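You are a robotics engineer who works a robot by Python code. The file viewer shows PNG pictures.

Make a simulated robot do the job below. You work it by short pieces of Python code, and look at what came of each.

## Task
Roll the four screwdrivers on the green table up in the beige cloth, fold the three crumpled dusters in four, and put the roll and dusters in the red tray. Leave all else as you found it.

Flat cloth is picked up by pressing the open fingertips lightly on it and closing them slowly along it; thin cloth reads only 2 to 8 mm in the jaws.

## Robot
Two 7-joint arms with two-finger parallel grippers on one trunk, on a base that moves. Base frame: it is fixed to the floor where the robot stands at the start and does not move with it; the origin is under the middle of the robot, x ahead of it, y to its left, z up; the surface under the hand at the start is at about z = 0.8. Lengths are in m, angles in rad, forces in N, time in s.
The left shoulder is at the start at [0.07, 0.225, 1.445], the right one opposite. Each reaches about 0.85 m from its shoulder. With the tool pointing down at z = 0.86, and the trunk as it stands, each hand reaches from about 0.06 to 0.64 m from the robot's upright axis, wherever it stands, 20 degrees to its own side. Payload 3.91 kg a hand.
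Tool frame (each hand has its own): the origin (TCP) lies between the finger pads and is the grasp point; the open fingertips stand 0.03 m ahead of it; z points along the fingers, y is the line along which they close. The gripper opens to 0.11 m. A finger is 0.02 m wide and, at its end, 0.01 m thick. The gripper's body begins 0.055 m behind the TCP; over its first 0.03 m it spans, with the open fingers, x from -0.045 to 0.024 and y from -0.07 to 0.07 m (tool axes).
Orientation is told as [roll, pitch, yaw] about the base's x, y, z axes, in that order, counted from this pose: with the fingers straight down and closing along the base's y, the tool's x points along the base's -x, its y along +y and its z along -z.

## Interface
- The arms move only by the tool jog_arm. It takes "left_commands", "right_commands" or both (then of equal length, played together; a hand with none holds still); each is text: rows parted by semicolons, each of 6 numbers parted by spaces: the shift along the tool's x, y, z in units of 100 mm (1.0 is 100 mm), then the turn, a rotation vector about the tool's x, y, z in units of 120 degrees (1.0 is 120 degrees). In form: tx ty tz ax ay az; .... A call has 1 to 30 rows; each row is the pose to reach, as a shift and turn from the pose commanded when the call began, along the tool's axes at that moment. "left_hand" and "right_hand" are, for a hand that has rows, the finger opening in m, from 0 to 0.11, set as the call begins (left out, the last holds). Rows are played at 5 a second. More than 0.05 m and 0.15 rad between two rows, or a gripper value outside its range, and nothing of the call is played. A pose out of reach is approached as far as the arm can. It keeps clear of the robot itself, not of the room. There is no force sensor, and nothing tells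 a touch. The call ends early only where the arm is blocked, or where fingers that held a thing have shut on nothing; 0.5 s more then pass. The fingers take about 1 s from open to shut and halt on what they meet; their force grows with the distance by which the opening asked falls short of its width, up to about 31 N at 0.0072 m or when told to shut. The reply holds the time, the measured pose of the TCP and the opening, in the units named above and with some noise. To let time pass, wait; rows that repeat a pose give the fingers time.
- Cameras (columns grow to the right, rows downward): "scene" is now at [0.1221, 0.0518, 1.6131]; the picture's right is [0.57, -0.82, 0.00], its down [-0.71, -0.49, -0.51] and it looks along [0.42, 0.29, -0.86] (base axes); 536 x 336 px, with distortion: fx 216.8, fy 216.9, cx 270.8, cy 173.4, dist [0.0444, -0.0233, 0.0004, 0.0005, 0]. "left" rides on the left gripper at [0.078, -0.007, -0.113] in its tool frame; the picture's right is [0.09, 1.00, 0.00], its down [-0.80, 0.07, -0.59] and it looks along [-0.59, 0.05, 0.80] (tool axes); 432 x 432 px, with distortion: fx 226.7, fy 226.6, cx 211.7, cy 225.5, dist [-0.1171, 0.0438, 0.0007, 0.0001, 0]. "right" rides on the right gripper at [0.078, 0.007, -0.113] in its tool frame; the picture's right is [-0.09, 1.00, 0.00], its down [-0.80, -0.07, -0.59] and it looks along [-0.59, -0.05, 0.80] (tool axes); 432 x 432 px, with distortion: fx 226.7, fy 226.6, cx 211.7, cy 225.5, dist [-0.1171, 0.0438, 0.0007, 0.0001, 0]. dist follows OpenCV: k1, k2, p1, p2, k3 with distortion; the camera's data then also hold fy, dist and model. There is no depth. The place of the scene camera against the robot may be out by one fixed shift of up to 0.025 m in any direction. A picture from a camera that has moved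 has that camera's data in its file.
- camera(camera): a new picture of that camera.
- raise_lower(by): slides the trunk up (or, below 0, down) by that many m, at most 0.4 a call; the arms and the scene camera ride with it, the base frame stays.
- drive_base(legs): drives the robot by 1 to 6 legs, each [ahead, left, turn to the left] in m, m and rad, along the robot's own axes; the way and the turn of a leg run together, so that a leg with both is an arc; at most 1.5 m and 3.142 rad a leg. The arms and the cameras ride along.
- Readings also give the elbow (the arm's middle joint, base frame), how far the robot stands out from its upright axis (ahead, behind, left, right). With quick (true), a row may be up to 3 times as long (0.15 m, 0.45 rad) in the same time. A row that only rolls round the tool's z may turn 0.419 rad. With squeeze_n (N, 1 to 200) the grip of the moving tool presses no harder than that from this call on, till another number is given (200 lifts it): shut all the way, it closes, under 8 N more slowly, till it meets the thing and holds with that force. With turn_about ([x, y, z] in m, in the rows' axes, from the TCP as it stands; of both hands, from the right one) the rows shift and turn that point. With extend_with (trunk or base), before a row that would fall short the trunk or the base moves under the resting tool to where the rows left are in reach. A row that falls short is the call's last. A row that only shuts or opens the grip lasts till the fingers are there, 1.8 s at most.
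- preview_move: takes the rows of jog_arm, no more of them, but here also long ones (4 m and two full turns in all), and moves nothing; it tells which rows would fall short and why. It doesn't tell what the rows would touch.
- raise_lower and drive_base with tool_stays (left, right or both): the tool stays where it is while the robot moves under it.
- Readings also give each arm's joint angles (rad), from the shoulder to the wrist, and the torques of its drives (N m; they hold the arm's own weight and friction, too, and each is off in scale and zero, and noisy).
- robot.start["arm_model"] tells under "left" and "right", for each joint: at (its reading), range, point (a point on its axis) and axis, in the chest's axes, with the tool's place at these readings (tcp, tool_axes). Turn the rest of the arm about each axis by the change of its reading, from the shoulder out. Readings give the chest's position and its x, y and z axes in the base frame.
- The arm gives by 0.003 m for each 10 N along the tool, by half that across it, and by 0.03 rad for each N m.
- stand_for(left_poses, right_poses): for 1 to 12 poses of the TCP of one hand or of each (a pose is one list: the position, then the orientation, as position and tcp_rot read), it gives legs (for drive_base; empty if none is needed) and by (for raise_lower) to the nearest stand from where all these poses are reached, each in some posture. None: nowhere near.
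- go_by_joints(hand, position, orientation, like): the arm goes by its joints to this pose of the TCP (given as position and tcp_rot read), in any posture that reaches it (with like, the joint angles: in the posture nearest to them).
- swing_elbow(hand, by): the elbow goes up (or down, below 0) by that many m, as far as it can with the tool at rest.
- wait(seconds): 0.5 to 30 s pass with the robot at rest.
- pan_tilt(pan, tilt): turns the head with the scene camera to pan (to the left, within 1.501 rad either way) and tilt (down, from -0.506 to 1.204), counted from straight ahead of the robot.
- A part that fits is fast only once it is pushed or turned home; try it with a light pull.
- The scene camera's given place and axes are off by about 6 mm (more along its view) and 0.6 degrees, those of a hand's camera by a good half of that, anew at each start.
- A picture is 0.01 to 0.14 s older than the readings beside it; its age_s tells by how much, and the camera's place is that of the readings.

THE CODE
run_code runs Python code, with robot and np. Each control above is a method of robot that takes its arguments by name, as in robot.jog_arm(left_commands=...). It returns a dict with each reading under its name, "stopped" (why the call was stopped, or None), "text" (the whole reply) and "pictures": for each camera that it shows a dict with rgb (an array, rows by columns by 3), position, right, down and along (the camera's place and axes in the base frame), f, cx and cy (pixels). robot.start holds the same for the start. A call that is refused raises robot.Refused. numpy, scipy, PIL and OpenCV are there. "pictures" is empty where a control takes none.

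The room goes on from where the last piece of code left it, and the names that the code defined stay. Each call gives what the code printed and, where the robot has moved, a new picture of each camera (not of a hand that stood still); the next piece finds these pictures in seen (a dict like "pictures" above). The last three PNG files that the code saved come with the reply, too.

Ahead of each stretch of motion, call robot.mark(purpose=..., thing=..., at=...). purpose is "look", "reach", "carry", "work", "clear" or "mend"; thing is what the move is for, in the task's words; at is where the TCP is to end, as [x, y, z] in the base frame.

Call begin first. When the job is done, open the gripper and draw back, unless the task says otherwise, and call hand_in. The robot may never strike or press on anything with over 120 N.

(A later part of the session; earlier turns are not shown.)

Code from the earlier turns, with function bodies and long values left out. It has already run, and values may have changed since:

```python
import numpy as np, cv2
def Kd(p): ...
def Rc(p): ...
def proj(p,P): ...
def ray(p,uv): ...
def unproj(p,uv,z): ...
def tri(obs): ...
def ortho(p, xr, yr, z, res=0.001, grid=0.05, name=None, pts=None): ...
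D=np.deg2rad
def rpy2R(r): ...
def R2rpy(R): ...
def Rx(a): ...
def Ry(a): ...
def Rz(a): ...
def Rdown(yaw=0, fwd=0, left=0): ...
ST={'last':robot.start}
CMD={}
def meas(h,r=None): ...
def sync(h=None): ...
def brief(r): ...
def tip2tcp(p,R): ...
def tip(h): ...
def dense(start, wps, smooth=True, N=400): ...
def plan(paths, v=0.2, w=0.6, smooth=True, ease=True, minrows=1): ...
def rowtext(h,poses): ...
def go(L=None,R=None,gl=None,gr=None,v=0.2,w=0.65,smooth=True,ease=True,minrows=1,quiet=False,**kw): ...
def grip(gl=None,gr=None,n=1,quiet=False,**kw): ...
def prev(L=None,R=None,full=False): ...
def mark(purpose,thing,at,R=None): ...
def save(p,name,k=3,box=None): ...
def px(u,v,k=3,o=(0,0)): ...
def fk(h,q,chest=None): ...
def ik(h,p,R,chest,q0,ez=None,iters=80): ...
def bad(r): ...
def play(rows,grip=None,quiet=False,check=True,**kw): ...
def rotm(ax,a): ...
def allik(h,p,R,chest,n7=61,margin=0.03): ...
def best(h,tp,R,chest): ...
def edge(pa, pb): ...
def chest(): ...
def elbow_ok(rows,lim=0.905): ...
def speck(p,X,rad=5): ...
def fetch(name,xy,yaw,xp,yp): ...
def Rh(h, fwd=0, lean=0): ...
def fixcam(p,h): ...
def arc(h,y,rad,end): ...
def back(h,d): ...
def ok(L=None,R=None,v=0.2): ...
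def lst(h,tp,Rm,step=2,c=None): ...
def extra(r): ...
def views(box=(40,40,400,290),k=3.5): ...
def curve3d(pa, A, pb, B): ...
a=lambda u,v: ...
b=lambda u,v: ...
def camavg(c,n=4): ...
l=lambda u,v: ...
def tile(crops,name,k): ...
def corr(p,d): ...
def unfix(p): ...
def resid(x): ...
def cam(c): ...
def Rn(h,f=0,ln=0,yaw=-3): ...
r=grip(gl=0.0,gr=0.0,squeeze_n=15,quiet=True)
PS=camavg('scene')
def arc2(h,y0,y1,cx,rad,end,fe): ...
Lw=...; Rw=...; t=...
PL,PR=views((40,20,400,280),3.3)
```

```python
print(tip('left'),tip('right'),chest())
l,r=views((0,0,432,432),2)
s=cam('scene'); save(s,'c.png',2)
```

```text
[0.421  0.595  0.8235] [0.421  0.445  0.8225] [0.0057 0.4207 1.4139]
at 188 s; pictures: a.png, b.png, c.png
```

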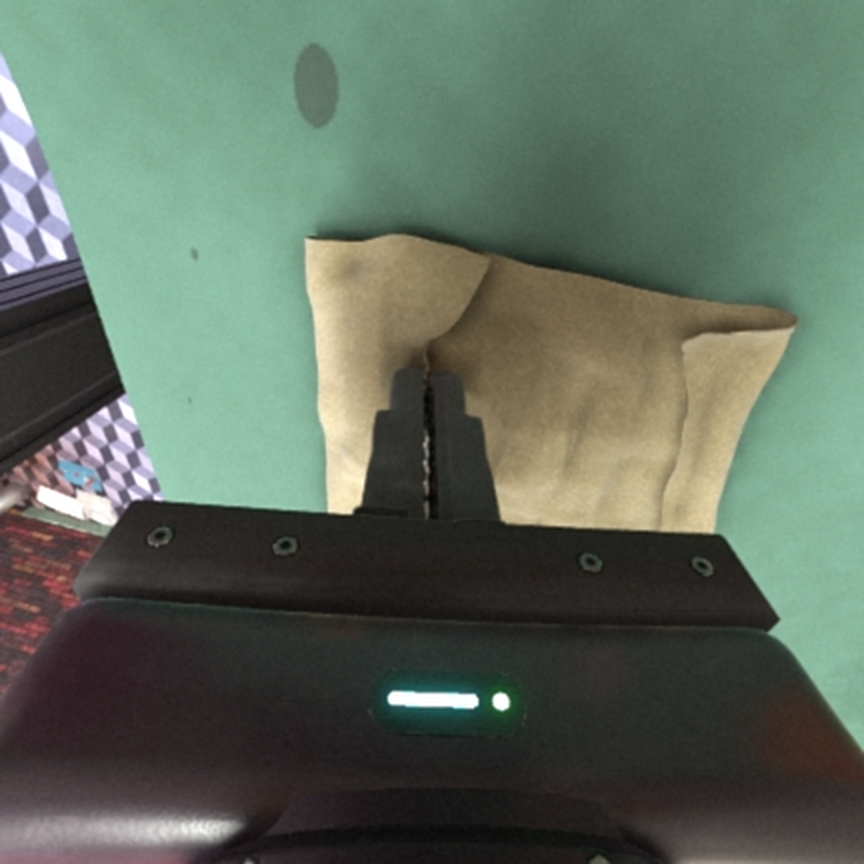

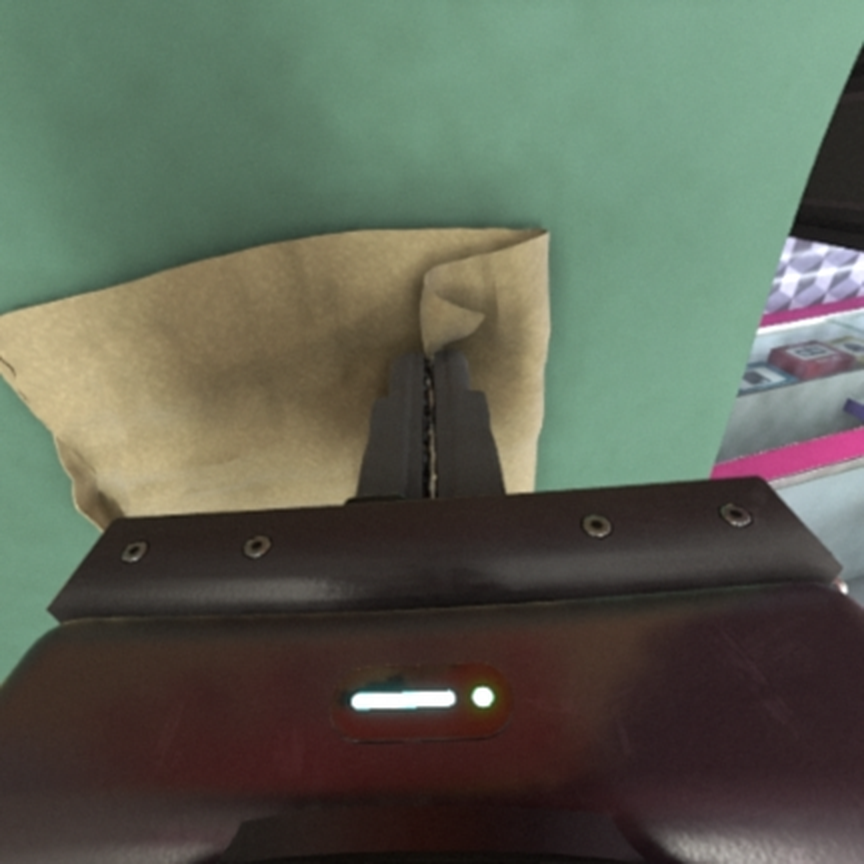

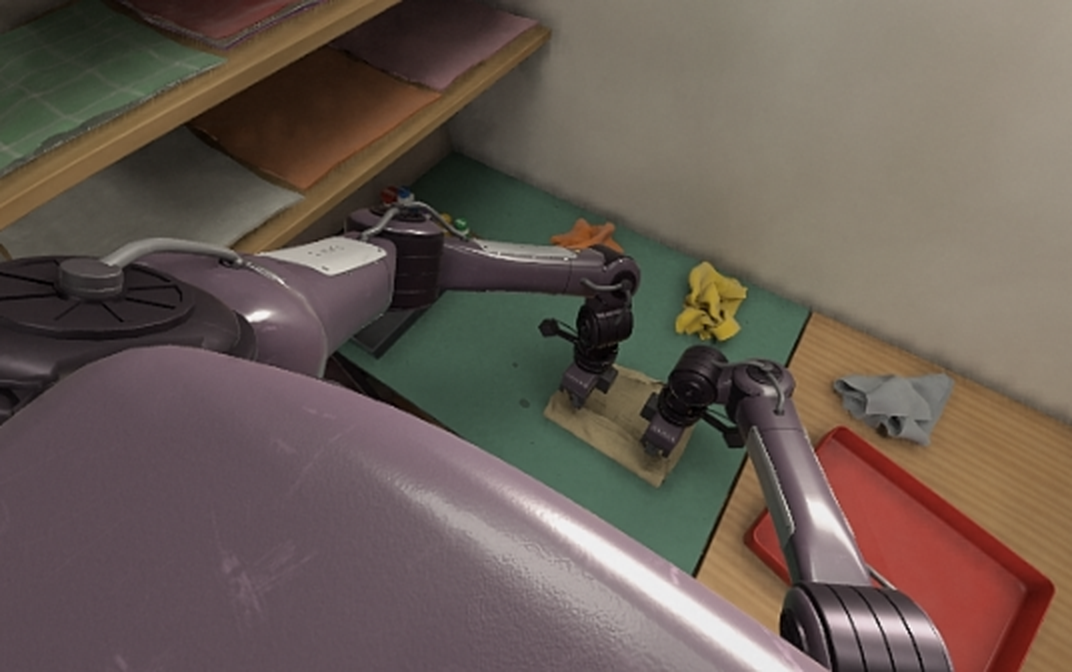

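```python
l=camavg('left'); r=camavg('right'); s=camavg('scene')
ortho(l,(0.33,0.62),(0.36,0.70),0.803,0.0004,0.02,'a.png'); ortho(r,(0.33,0.62),(0.36,0.70),0.803,0.0004,0.02,'b.png'); ortho(s,(0.25,0.92),(0.0,1.0),0.803,0.001,0.05,'c.png')
print(ST['last']['text'])
```

```text
clock: 188.0
left_position: [0.4273, 0.5948, 0.8542]
left_tcp_rot: [-0.209, 0.0, -1.573]
left_opening: 0.0016
left_joint angles: [0.859, 0.471, -1.407, 1.096, -1.285, -0.36, 0.532]
left_joint torques: [16.37, 3.21, 5.16, 3.08, -0.41, -0.15, -0.07]
left_elbow: [0.281, 0.764, 1.236]
right_position: [0.4269, 0.4446, 0.8518]
right_tcp_rot: [0.208, 0.002, 1.567]
right_opening: 0.0016
right_joint angles: [0.515, -0.148, -0.536, 0.742, -1.08, -1.293, 0.0]
right_joint torques: [13.39, -6.01, 0.66, 7.32, -0.2, -0.02, -0.09]
right_elbow: [0.231, 0.249, 1.166]
left joints allow a turn about the tool's z of: [4.014, -5.585]
right joints allow a turn about the tool's z of: [0.349, -4.363]
trunk travel left (down, up): [-0.909, 0.031]
robot x, y, heading: [-0.0013, 0.4207, -0.0]
stands out: [0.55, 0.26, 0.42, 0.29]
chest position: [0.0057, 0.4207, 1.4139]
chest axes: [[1.0, 0.0008, -0.004], [-0.0008, 1.0, -0.0008], [0.004, 0.0008, 1.0]]
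head pan, tilt: [0.607, 1.037]
at 188 s; pictures: a.png, b.png, c.png
```

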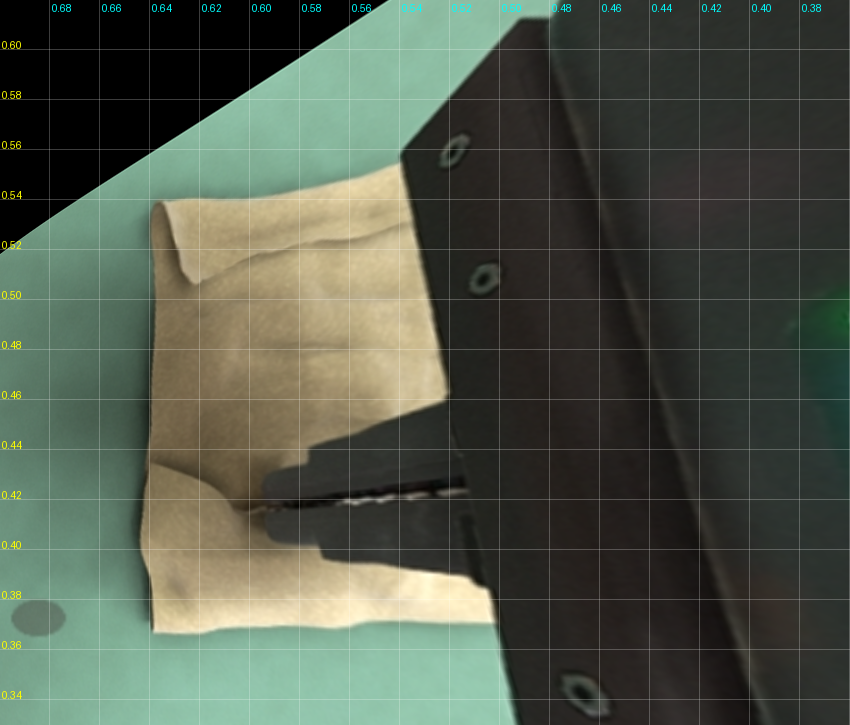

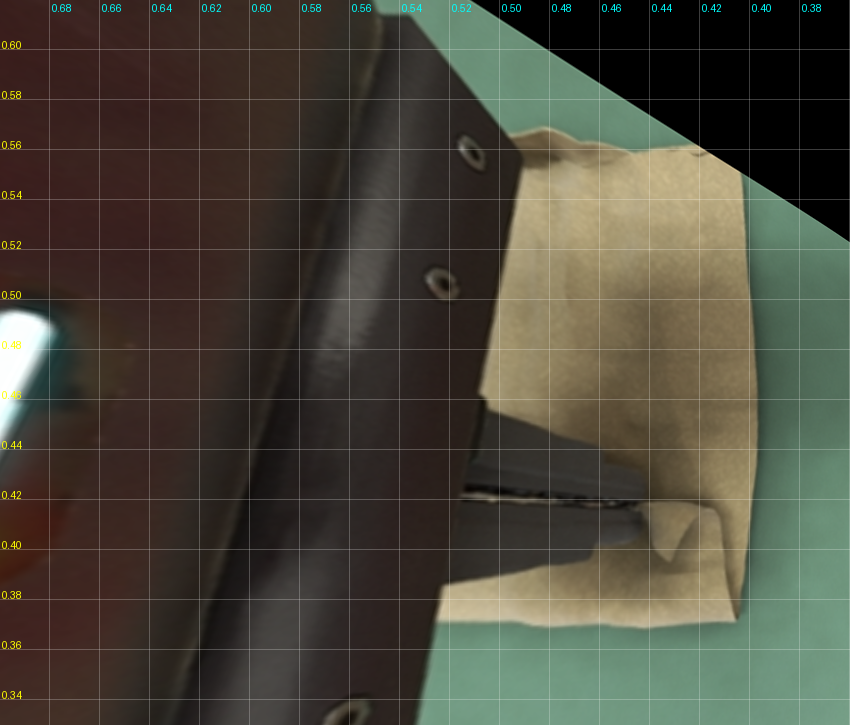

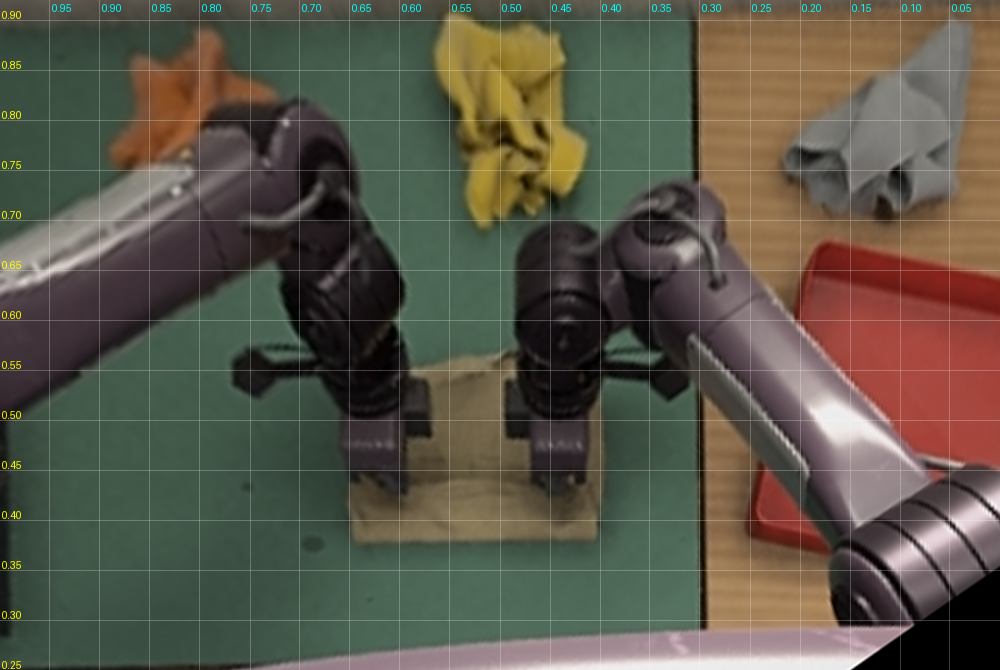

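```python
c0=chest().copy()
for dz in [0,-0.04,-0.07,-0.10,-0.13]:
    c=c0+[0,0,dz]
    print(dz,[best(h,np.array([x,y,z]),Rn(h,f,0,0),c) for h,y in [('left',0.595),('right',0.445)] for x,z,f in [(0.565,0.799,0),(0.45,0.93,20),(0.34,0.81,45),(0.40,0.80,0),(0.30,0.85,0)]])
```

```text
0 ['m0.50 z1.18', 'm0.63 z1.13', 'm0.74 z1.17', 'm0.61 z1.12', 'm0.56 z1.13', '   --   ', 'm0.58 z1.14', 'm0.48 z1.12', 'm0.45 z1.16', 'm0.50 z1.12']
-0.04 ['m0.54 z1.15', 'm0.54 z1.08', 'm0.68 z1.15', 'm0.56 z1.27', 'm0.47 z1.10', 'm0.09 z1.19', 'm0.47 z1.09', 'm0.41 z1.09', 'm0.41 z1.24', 'm0.42 z1.29']
-0.07 ['m0.51 z1.10', 'm0.45 z1.05', 'm0.57 z1.13', 'm0.46 z1.24', 'm0.39 z1.29', 'm0.17 z1.16', 'm0.39 z1.06', 'm0.45 z1.15', 'm0.40 z1.25', 'm0.34 z1.31']
-0.1 ['m0.47 z1.24', 'm0.42 z1.33', 'm0.47 z1.12', 'm0.46 z1.26', 'm0.31 z1.04', 'm0.19 z1.13', 'm0.36 z1.38', 'm0.47 z1.12', 'm0.38 z1.23', 'm0.41 z1.29']
-0.13 ['m0.40 z1.03', 'm0.29 z0.99', 'm0.37 z1.09', 'm0.40 z1.23', 'm0.28 z1.29', 'm0.21 z1.12', 'm0.40 z1.37', 'm0.41 z1.09', 'm0.41 z1.25', 'm0.32 z1.33']
at 188 s; pictures: none, as the robot has not moved
```

```python
Y={'left':0.595,'right':0.445}
def both(fn): return dict(L=fn('left'),R=fn('right'))
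wp=lambda h:[((0.432,Y[h],0.8225),Rn(h,-10,0,0)),((0.462,Y[h],0.819),Rn(h,-6,0,0)),((0.480,Y[h],0.84),Rn(h,0,0,0)),((0.487,Y[h],0.895),Rn(h,0,0,0))]
print(ok(**both(wp)))
mark('clear','beige cloth',(0.487,0.595,0.895),Rn('left',0,0,0))
grip(0.028,0.028,squeeze_n=15,quiet=True)
go(**both(wp),v=0.12)
l=camavg('left'); r=camavg('right'); l1,r1=l,r
ortho(l,(0.33,0.62),(0.36,0.70),0.803,0.0004,0.02,'a.png'); ortho(r,(0.33,0.62),(0.36,0.70),0.803,0.0004,0.02,'b.png')
```

```text
OK
t 190.6 stopped: None
  left [0.4873, 0.5957, 0.9261] [-0.1, -0.1, -89.9] open 0.0276 err mm [0.3, 0.7, 1.1] elbow [0.286, 0.792, 1.265] q [0.948, 0.576, -1.34, 1.307, -1.29, -0.457, 0.606]
  right [0.4859, 0.4446, 0.9251] [0.3, 0.1, 89.9] open 0.0276 err mm [-1.1, -0.4, 0.1] elbow [0.235, 0.242, 1.167] q [0.527, -0.126, -0.492, 0.983, -1.157, -1.414, 0.073]
at 191 s; pictures: scene, right, left, a.png, b.png
```

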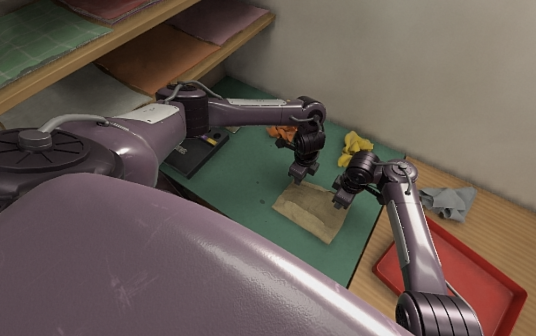

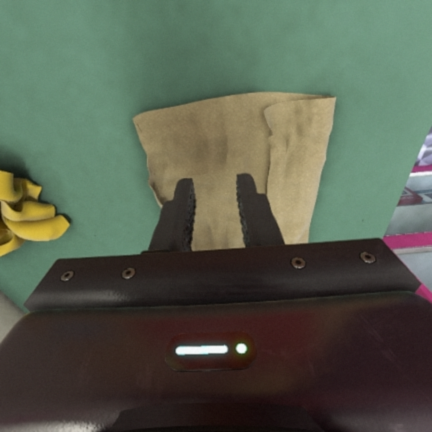

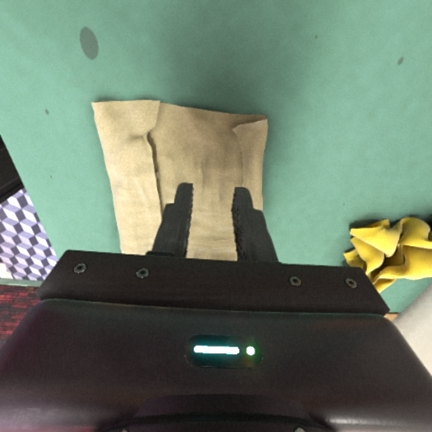

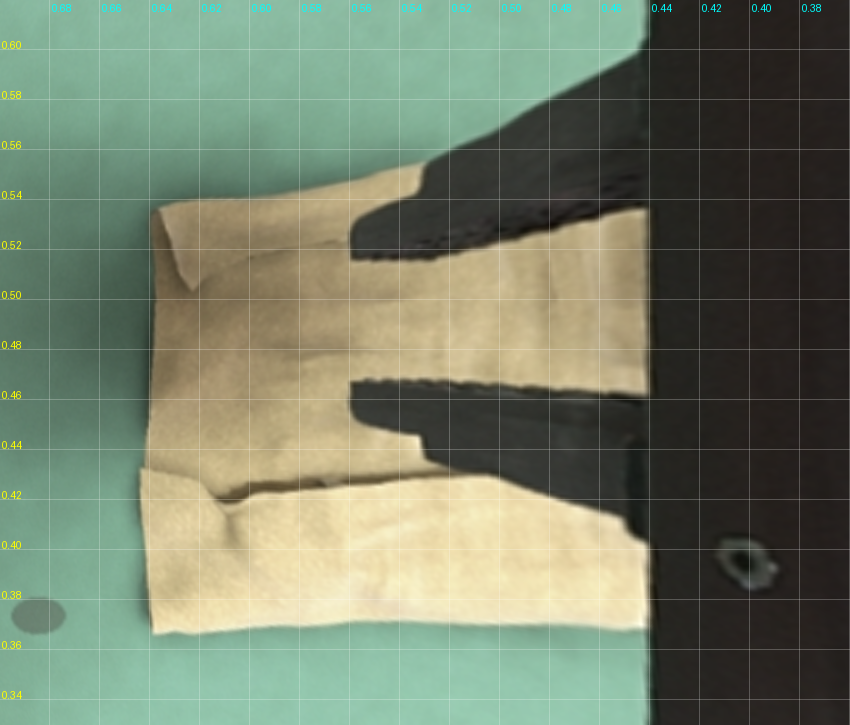

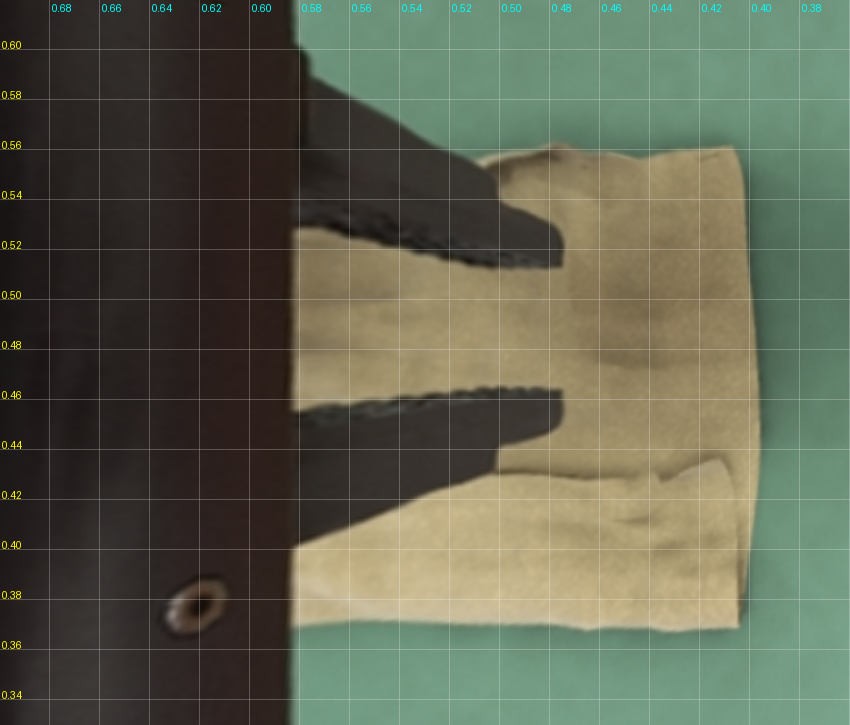

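```python
mark('reach','beige cloth',(0.487,0.595,0.835),Rn('left',0,0,0))
r=robot.raise_lower(by=-0.06); ST['last']=r; sync(); brief(r)
l=camavg('left'); r=camavg('right'); l2,r2=l,r
ortho(l,(0.46,0.60),(0.50,0.68),0.803,0.0002,0.01,'a.png'); ortho(r,(0.46,0.60),(0.37,0.55),0.803,0.0002,0.01,'b.png'); ortho(l1,(0.46,0.60),(0.50,0.68),0.803,0.0002,0.01,'c.png')
```

```text
t 191.9 stopped: None
  left [0.4866, 0.5953, 0.8662] [-0.1, -0.1, -90.0] open 0.0276 err mm [0.0, 0.0, 0.0] elbow [0.287, 0.792, 1.208] q [0.963, 0.578, -1.367, 1.312, -1.279, -0.442, 0.616]
  right [0.4857, 0.445, 0.8658] [0.2, 0.0, 89.8] open 0.0276 err mm [0.0, 0.0, 0.0] elbow [0.234, 0.242, 1.107] q [0.524, -0.127, -0.489, 0.988, -1.15, -1.419, 0.065]
at 192 s; pictures: scene, right, left, a.png, b.png, c.png
```

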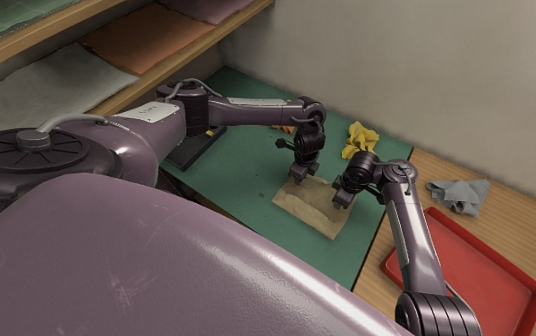

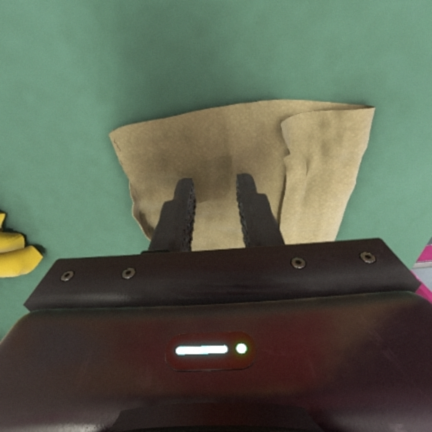

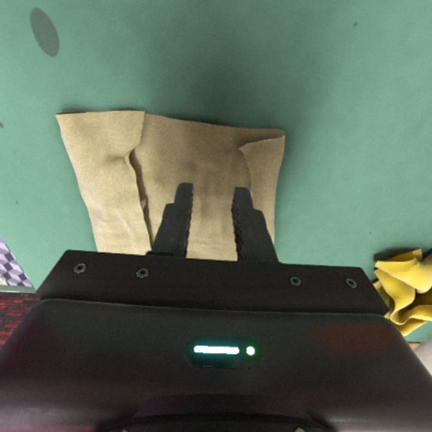

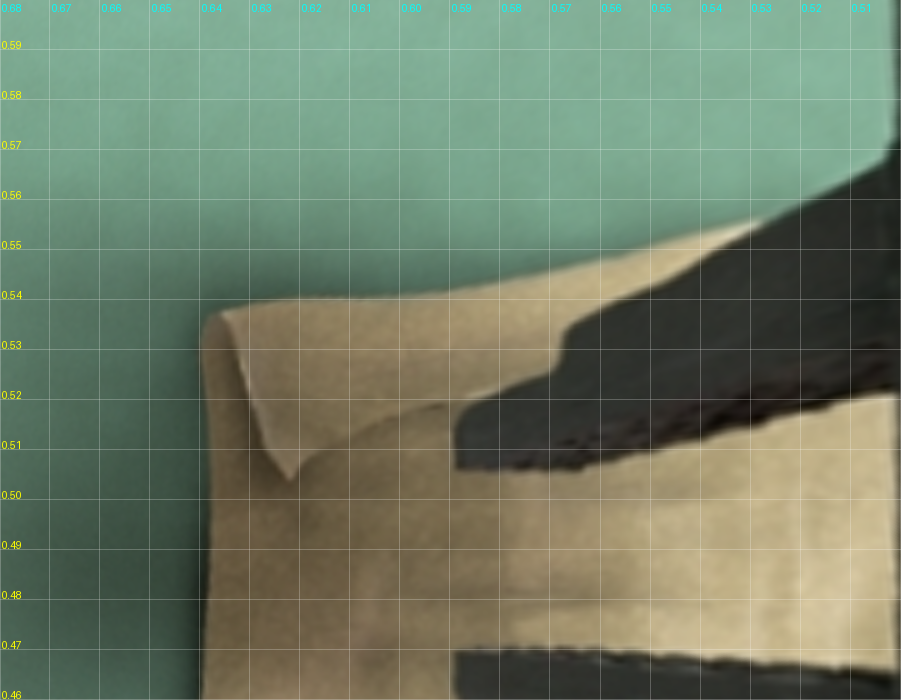

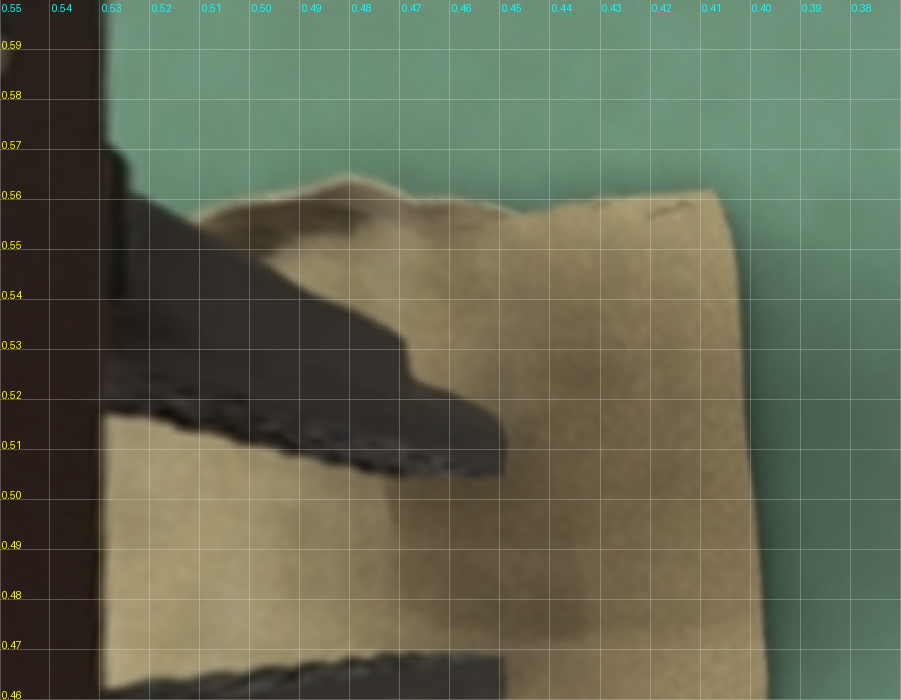

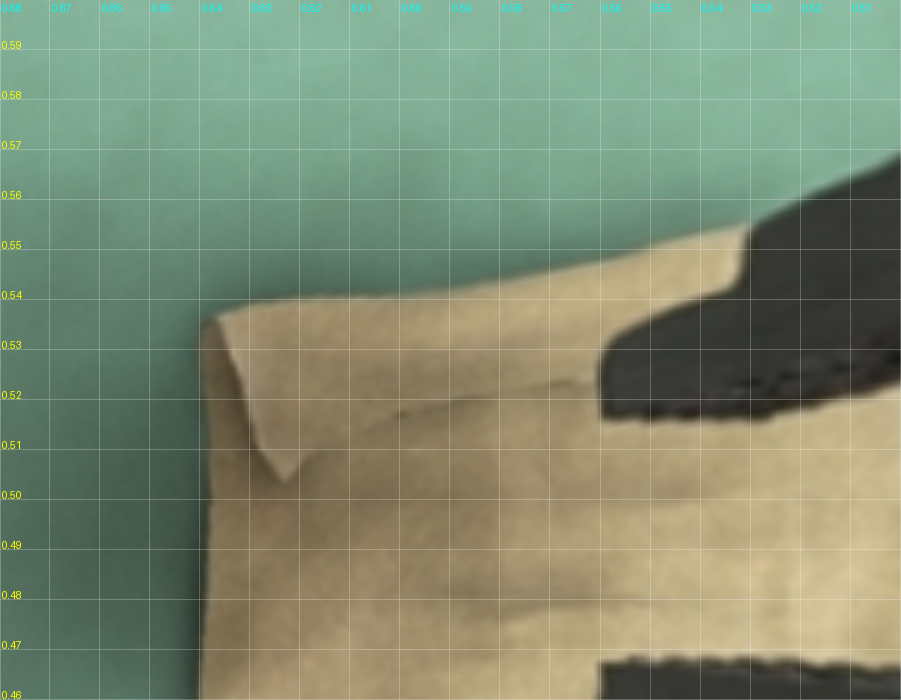

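```python
L=[((0.480,0.600,0.812),Rn('left',0,0,0)),((0.492,0.600,0.8028),Rn('left',-1,0,0)),((0.53,0.600,0.8028),Rn('left',-2,0,0)),((0.564,0.600,0.8035),Rn('left',-2,0,0))]
R=[((0.50,0.443,0.832),Rn('right',0,0,0)),((0.515,0.443,0.828),Rn('right',0,0,0)),((0.542,0.442,0.817),Rn('right',-1,0,0)),((0.553,0.442,0.806),Rn('right',-2,0,0))]
print(ok(L,R))
mark('reach','beige cloth',L[-1][0],L[-1][1])
go(L,R,v=0.08)
l=camavg('left'); r=camavg('right')
ortho(l,(0.48,0.62),(0.50,0.68),0.803,0.0002,0.01,'a.png'); ortho(r,(0.48,0.62),(0.37,0.55),0.803,0.0002,0.01,'b.png')
```

```text
OK
t 194.8 stopped: None
  left [0.5656, 0.5995, 0.8333] [-1.8, 0.1, -89.9] open 0.0276 err mm [0.6, -0.5, -0.2] elbow [0.327, 0.706, 1.211] q [1.051, 0.271, -1.414, 0.658, -1.192, -0.295, 0.291]
  right [0.5543, 0.4411, 0.8358] [2.0, 0.1, 90.4] open 0.0276 err mm [0.3, -0.9, -0.2] elbow [0.297, 0.2679, 1.171] q [0.833, -0.209, -0.579, 0.414, -0.796, -1.133, -0.295]
at 195 s; pictures: scene, right, left, a.png, b.png
```

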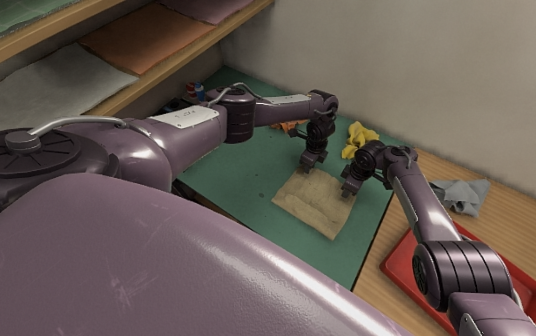

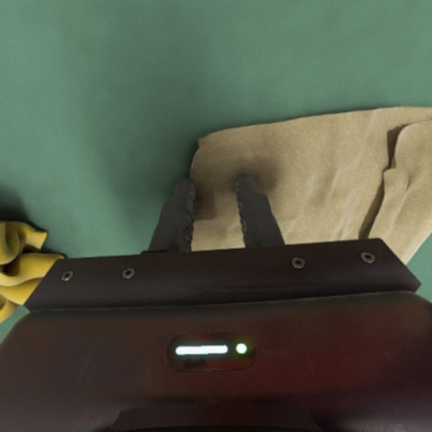

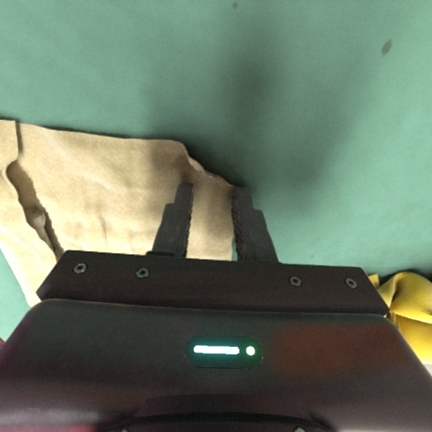

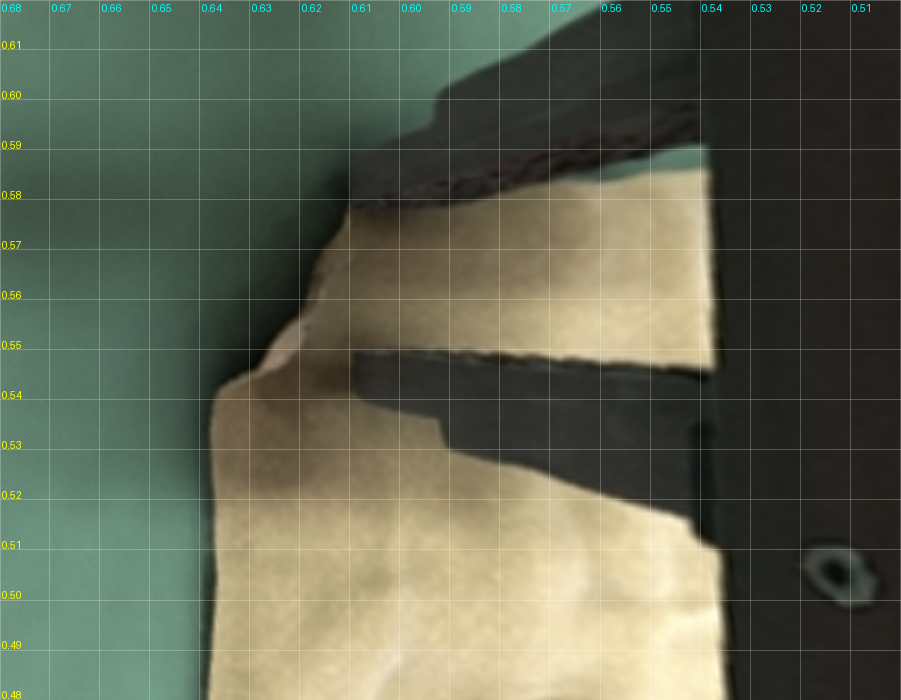

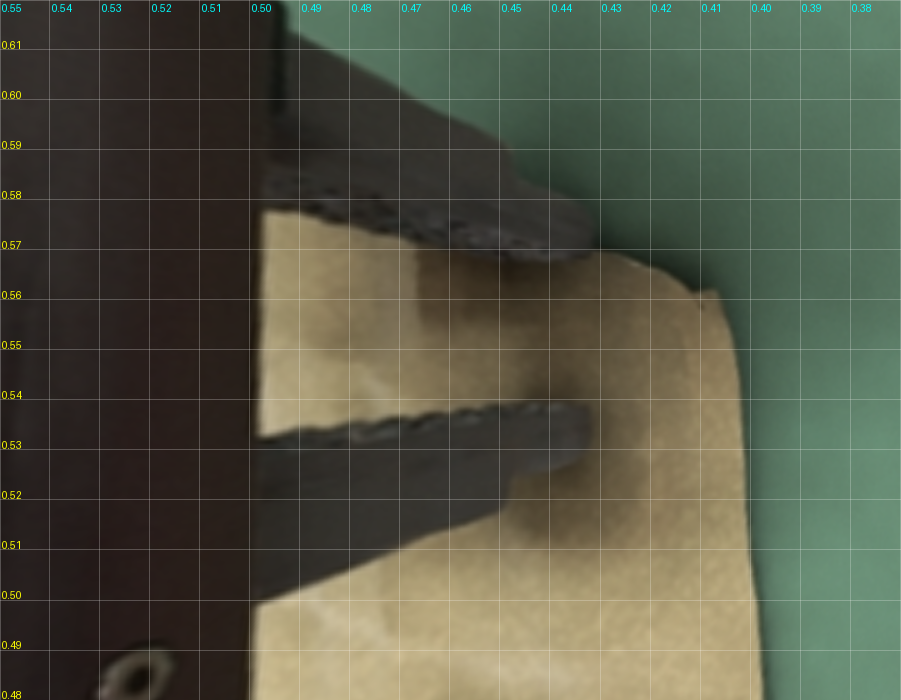

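```python
L=[((0.572,0.598,0.8035),Rn('left',-2,0,0)),((0.574,0.598,0.7987),Rn('left',-2,0,0))]
R=[((0.565,0.443,0.804),Rn('right',-2,0,0)),((0.567,0.443,0.7987),Rn('right',-2,0,0))]
print(ok(L,R))
mark('reach','beige cloth',L[-1][0],L[-1][1])
go(L,R,v=0.05)
views((130,90,330,260),4)
l=cam('left'); r=cam('right')
```

```text
OK
t 196.1 stopped: None
  left [0.5751, 0.5978, 0.8305] [-1.6, 0.1, -89.9] open 0.0276 err mm [0.1, -0.2, 1.8] elbow [0.333, 0.6829, 1.213] q [1.068, 0.194, -1.428, 0.508, -1.175, -0.258, 0.229]
  right [0.5687, 0.4429, 0.8308] [1.8, 0.0, 90.4] open 0.0274 err mm [0.7, -0.1, 2.1] elbow [0.303, 0.285, 1.187] q [0.89, -0.276, -0.489, 0.251, -0.548, -1.119, -0.565]
at 196 s; pictures: scene, right, left, a.png, b.png
```

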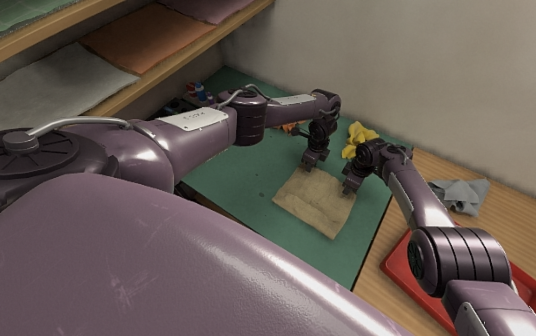

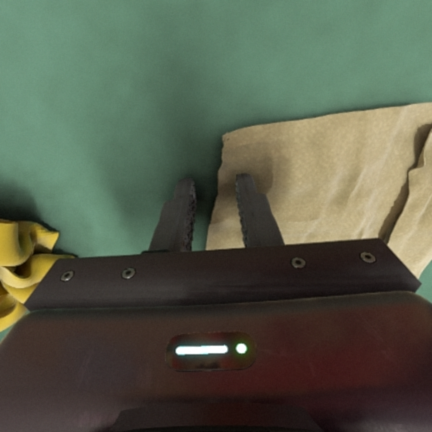

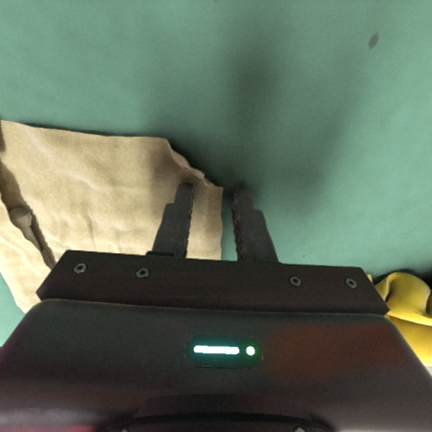

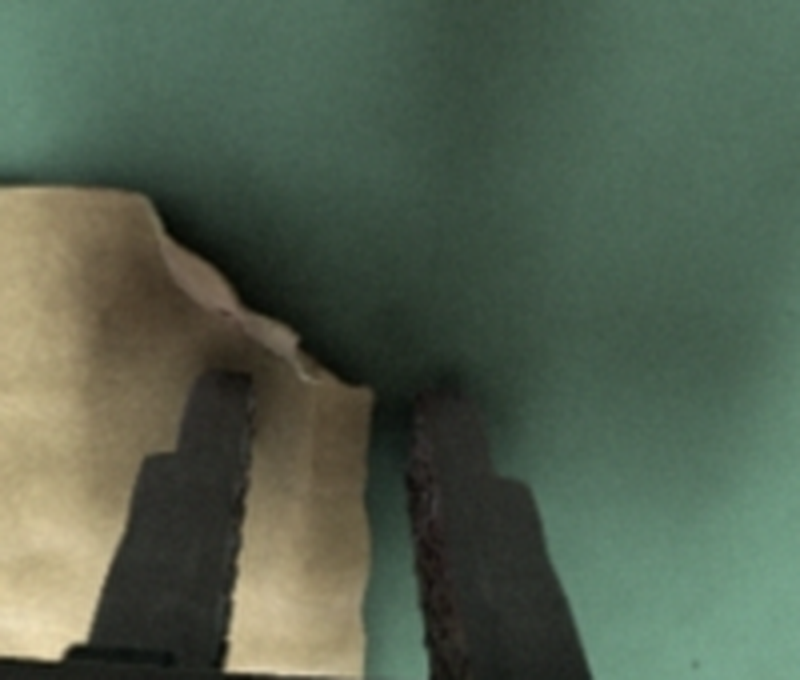

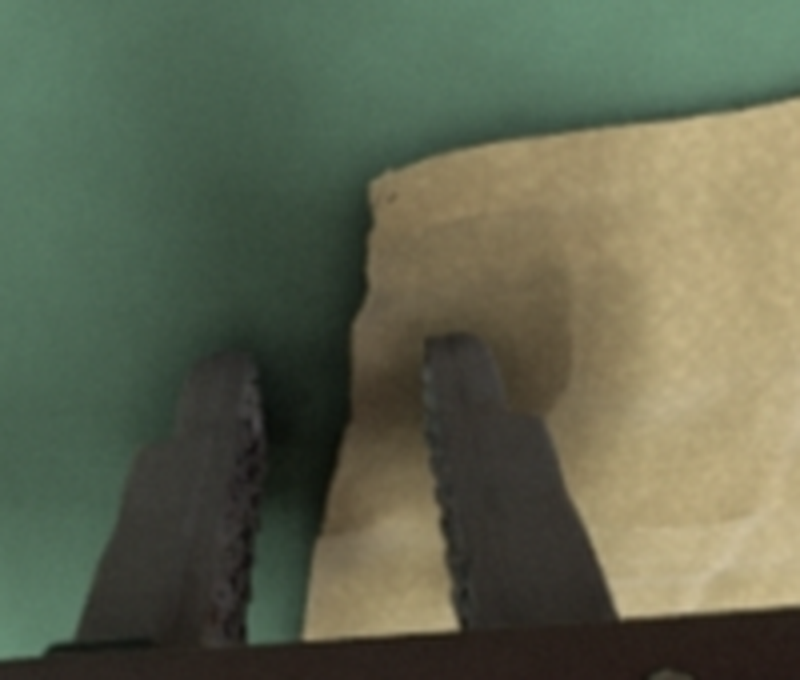

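```python
mark('work','beige cloth',tip('left'),CMD['left'][1])
r=grip(0.0,0.0,squeeze_n=7)
_=views((130,90,330,260),4)
```

```text
t 199.0 stopped: None
  left [0.5745, 0.5968, 0.8307] [-2.3, 0.3, -90.2] open 0.0023 err mm [-0.5, -1.2, 2.0] elbow [0.334, 0.678, 1.213] q [1.073, 0.178, -1.429, 0.483, -1.185, -0.255, 0.22]
  right [0.569, 0.4431, 0.8311] [1.7, 0.0, 90.1] open 0.0018 err mm [1.0, 0.1, 2.4] elbow [0.303, 0.284, 1.1859] q [0.887, -0.271, -0.497, 0.262, -0.564, -1.119, -0.541]
at 199 s; pictures: scene, right, left, a.png, b.png
```

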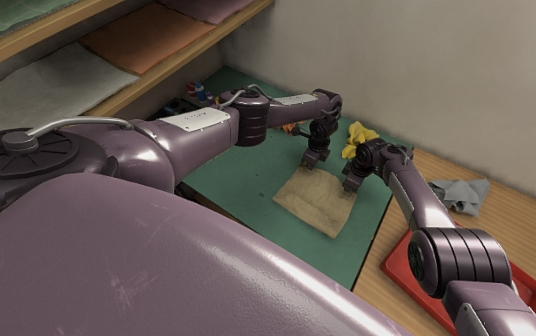

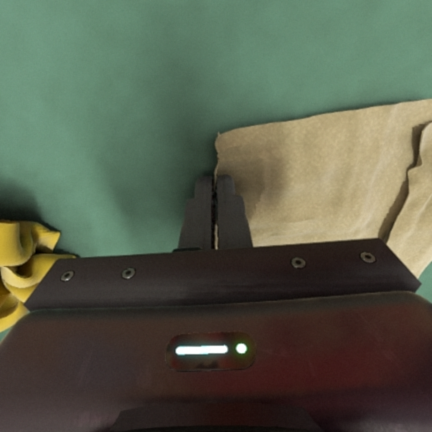

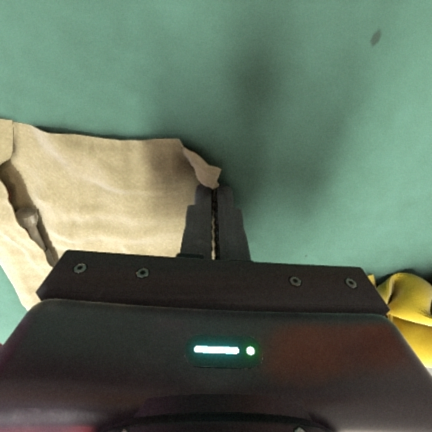

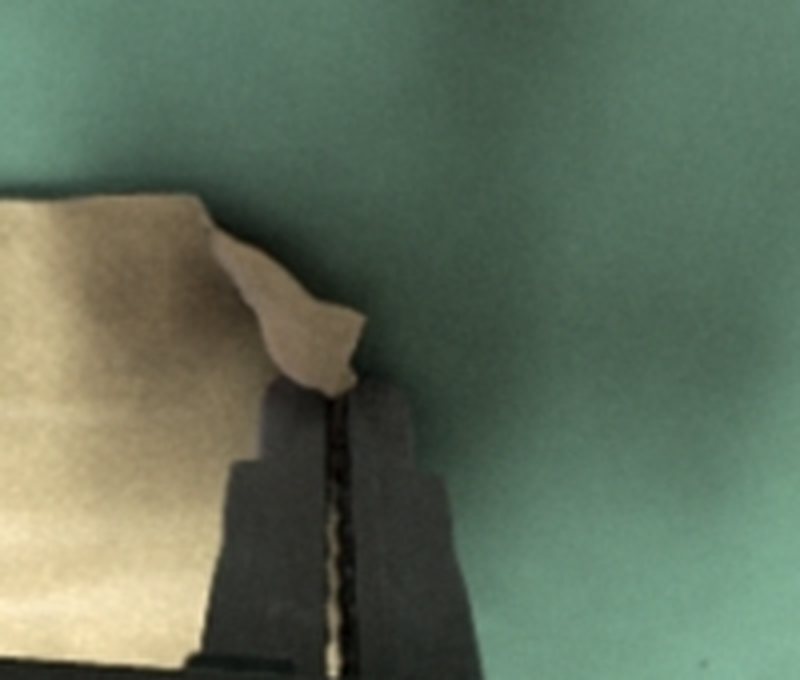

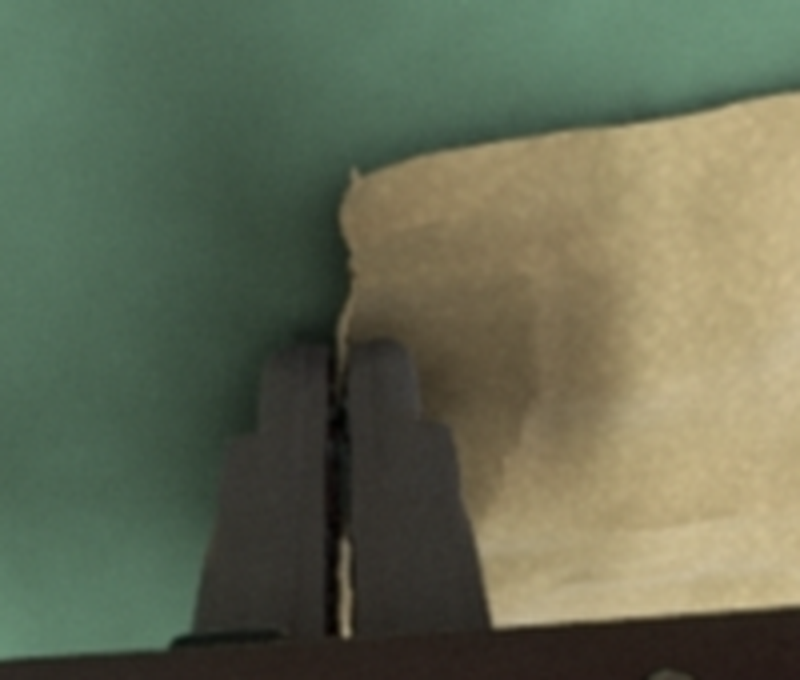

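```python
def wrap(h):
    y={'left':0.597,'right':0.443}[h]; e={'left':0.003,'right':0}[h]
    return [((0.556+e,y,0.835),Rn(h,-2,0,0)),((0.515,y,0.885+e),Rn(h,0,0,0)),((0.445,y,0.915+e),Rn(h,10,0,0)),((0.375,y,0.900),Rn(h,24,0,0)),((0.335-e,y,0.858),Rn(h,35,0,0)),((0.322-e,y,0.830),Rn(h,40,0,0))]
print(ok(**both(wrap)))
rows=plan({h:wrap(h) for h in ['left','right']},0.12); print(elbow_ok(rows['left'][::2]))
```

```text
[11] right hand would fall short: row 4, 5, 6, 7, 8 (row 4: the arm would meet the robot's body; short by 0.025 m and 0.035 rad; another posture of the arm
0.9026666256965259
at 199 s; pictures: scene
```

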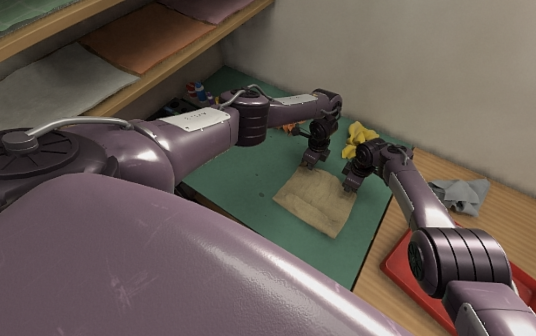

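```python
_=lst('right',tip('right'),CMD['right'][1],step=3)
for w_ in wrap('right')[1:5]:
    print(w_[0]); _=lst('right',np.array(w_[0]),w_[1],step=3)
def wrap(h,H=0.09,f=(0,5,15,28,36,40)):
    y={'left':0.597,'right':0.443}[h]; e={'left':0.003,'right':0}[h]
    P=[(0.556+e,0.8+0.3*H),(0.515,0.8+0.74*H),(0.445,0.8+H),(0.375,0.8+0.9*H),(0.335-e,0.8+0.58*H),(0.322-e,0.830)]
    return [((p[0],y,p[1]),Rn(h,ff,0,0)) for p,ff in zip(P,f)]
for H in [0.06,0.075,0.09,0.11]:
    for f in [(0,5,15,28,36,40),(5,18,30,38,40,40),(8,25,40,42,42,40)]:
        print(H,f,ok(wrap('left',H,f),wrap('right',H,f))[:130])
```

```text
r [ 0.88 -0.3  -0.43  0.23 -0.42 -1.14 -0.69] [0.3  0.29 1.19] 0.1
   r [ 0.77 -0.31 -0.34  0.39 -0.13 -1.24 -0.99] [0.28 0.29 1.16] 0.09
   r [ 0.76 -0.36 -0.27  0.39  0.17 -1.24 -1.29] [0.28 0.3  1.16] 0.04
(0.515, 0.443, 0.885)
   r [ 1.65 -0.2  -2.47  1.13 -0.73  0.42  1.48] [0.36 0.27 1.36] 0.09
   r [ 1.48 -0.1  -2.13  1.01 -1.04  0.2   1.19] [0.36 0.24 1.31] 0.31
   r [ 1.23 -0.02 -1.62  0.89 -1.32 -0.24  0.89] [0.35 0.22 1.25] 0.15
   r [ 0.68 -0.2  -0.38  0.86 -1.36 -1.48  0.2 ] [0.27 0.26 1.14] 0.11
   r [ 0.55 -0.23 -0.28  1.   -1.11 -1.62 -0.1 ] [0.24 0.27 1.12] 0.17
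   r [ 0.48 -0.23 -0.31  1.09 -0.79 -1.64 -0.4 ] [0.22 0.27 1.11] 0.17
   r [ 0.42 -0.22 -0.37  1.18 -0.45 -1.66 -0.69] [0.21 0.27 1.1 ] 0.18
   r [ 0.4  -0.22 -0.45  1.2  -0.08 -1.66 -0.99] [0.2  0.27 1.09] 0.18
   r [ 0.41 -0.22 -0.53  1.19  0.28 -1.66 -1.29] [0.2  0.27 1.09] 0.18
   r [ 0.44 -0.24 -0.59  1.15  0.64 -1.66 -1.58] [0.21 0.28 1.1 ] 0.16
   r [ 0.49 -0.29 -0.61  1.05  0.98 -1.64 -1.88] [0.22 0.29 1.11] 0.11
(0.445, 0.443, 0.915)
   r [ 1.93 -0.27 -2.53  1.64 -0.55  0.12  1.88] [0.34 0.28 1.44] 0.03
   r [ 1.65  0.   -2.18  1.59 -0.97 -0.1   1.58] [0.37 0.21 1.37] 0.39
   r [ 1.22  0.17 -1.64  1.49 -1.37 -0.5   1.29] [0.35 0.16 1.25] 0.1
   r [ 0.2  -0.17 -0.42  1.56 -1.05 -1.74 -0.1 ] [0.15 0.25 1.07] 0.23
   r [ 0.18 -0.09 -0.53  1.63 -0.64 -1.7  -0.4 ] [0.14 0.23 1.07] 0.31
   r [ 0.17 -0.04 -0.64  1.68 -0.24 -1.7  -0.69] [0.14 0.22 1.06] 0.31
   r [ 0.2   0.   -0.76  1.68  0.18 -1.7  -0.99] [0.15 0.21 1.06] 0.31
   r [ 0.26  0.01 -0.87  1.64  0.59 -1.7  -1.29] [0.16 0.2  1.07] 0.31
   r [ 0.34  0.01 -0.99  1.58  1.   -1.74 -1.58] [0.18 0.21 1.07] 0.27
   r [ 0.45 -0.01 -1.11  1.48  1.41 -1.82 -1.88] [0.21 0.21 1.09] 0.05
(0.375, 0.443, 0.9)
   r [ 1.75 -0.27 -2.36  1.86 -0.92 -0.42  2.08] [0.36 0.29 1.39] 0.14
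   r [ 1.36  0.05 -2.    1.8  -1.27 -0.72  1.78] [0.36 0.2  1.28] 0.19
   r [ 0.29  0.2  -0.95  1.81 -1.2  -1.56  0.59] [0.17 0.15 1.07] 0.26
   r [ 0.28  0.28 -1.01  1.86 -0.84 -1.54  0.3 ] [0.16 0.13 1.08] 0.47
   r [ 0.27  0.32 -1.08  1.9  -0.47 -1.54 -0.  ] [0.16 0.11 1.08] 0.47
   r [ 0.28  0.35 -1.17  1.92 -0.08 -1.54 -0.3 ] [0.16 0.11 1.08] 0.47
   r [ 0.3   0.35 -1.27  1.91  0.31 -1.54 -0.59] [0.16 0.11 1.08] 0.47
   r [ 0.33  0.32 -1.36  1.88  0.69 -1.54 -0.89] [0.17 0.12 1.08] 0.47
   r [ 0.38  0.27 -1.45  1.84  1.07 -1.56 -1.19] [0.18 0.13 1.08] 0.4
   r [ 0.41  0.2  -1.5   1.77  1.42 -1.58 -1.48] [0.19 0.15 1.08] 0.05
(0.335, 0.443, 0.858)
   r [ 1.4  -0.34 -2.39  1.76 -1.24 -0.8   2.28] [0.34 0.31 1.29] 0.06
   r [ 1.1  -0.04 -2.08  1.72 -1.42 -1.12  1.98] [0.33 0.22 1.21] 0.04
   r [ 0.84  0.15 -1.79  1.73 -1.37 -1.38  1.58] [0.29 0.17 1.15] 0.1
   r [ 0.77  0.24 -1.73  1.77 -1.14 -1.44  1.29] [0.27 0.14 1.14] 0.33
   r [ 0.74  0.3  -1.73  1.82 -0.84 -1.46  0.99] [0.26 0.12 1.14] 0.55
   r [ 0.72  0.35 -1.76  1.86 -0.51 -1.48  0.69] [0.26 0.11 1.13] 0.53
   r [ 0.72  0.38 -1.83  1.87 -0.16 -1.48  0.4 ] [0.26 0.1  1.14] 0.53
   r [ 0.71  0.38 -1.89  1.87  0.2  -1.48  0.1 ] [0.25 0.1  1.13] 0.53
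   r [ 0.7   0.35 -1.95  1.85  0.55 -1.48 -0.2 ] [0.25 0.11 1.13] 0.53
   r [ 0.65  0.32 -1.97  1.81  0.87 -1.46 -0.5 ] [0.24 0.12 1.12] 0.55
   r [ 0.59  0.28 -1.96  1.77  1.17 -1.44 -0.79] [0.23 0.13 1.11] 0.3
   r [ 0.49  0.24 -1.88  1.73  1.4  -1.38 -1.09] [0.21 0.14 1.09] 0.07
   r [-0.02  0.15 -1.34  1.74  1.36 -0.98 -1.58] [0.07 0.17 1.05] 0.11
   r [-0.4  -0.07 -0.95  1.78  1.12 -0.66 -1.88] [-0.04  0.23  1.07] 0.33
0.06 (0, 5, 15, 28, 36, 40) OK
0.06 (5, 18, 30, 38, 40, 40) OK
0.06 (8, 25, 40, 42, 42, 40) OK
0.075 (0, 5, 15, 28, 36, 40) OK
0.075 (5, 18, 30, 38, 40, 40) OK
0.075 (8, 25, 40, 42, 42, 40) OK
0.09 (0, 5, 15, 28, 36, 40) OK
0.09 (5, 18, 30, 38, 40, 40) OK
0.09 (8, 25, 40, 42, 42, 40) OK
0.11 (0, 5, 15, 28, 36, 40) OK
0.11 (5, 18, 30, 38, 40, 40) OK
0.11 (8, 25, 40, 42, 42, 40) OK
at 199 s; pictures: scene
```

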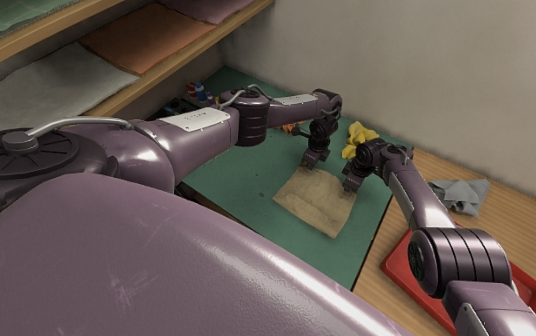

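```python
f=(3,13,25,35,39,40)
L,R=wrap('left',0.10,f),wrap('right',0.10,f)
rows=plan({'left':L,'right':R},0.12); print(ok(L,R),elbow_ok(rows['left'][::2]))
mark('work','beige cloth',L[-1][0],L[-1][1])
grip(0.0,0.0,squeeze_n=15,quiet=True)
go(L,R,v=0.12,w=0.5)
l=camavg('left'); r=camavg('right')
save(l,'a.png',2.2); save(r,'b.png',2.2)
```

```text
OK 0.903779402372969
t 204.1 stopped: None
  left [0.2999, 0.5961, 0.8519] [40.0, 0.1, -90.1] open 0.0021 err mm [0.2, -0.9, -1.1] elbow [0.194, 0.862, 1.188] q [0.702, 0.862, -2.248, 2.005, 1.066, -0.997, -0.511]
  right [0.3025, 0.4424, 0.8511] [-39.9, 0.0, 90.2] open 0.0016 err mm [-0.2, -0.6, -1.9] elbow [0.289, 0.142, 1.155] q [0.864, 0.236, -2.061, 1.777, -0.417, -1.482, 0.89]
at 204 s; pictures: scene, right, left, a.png, b.png
```

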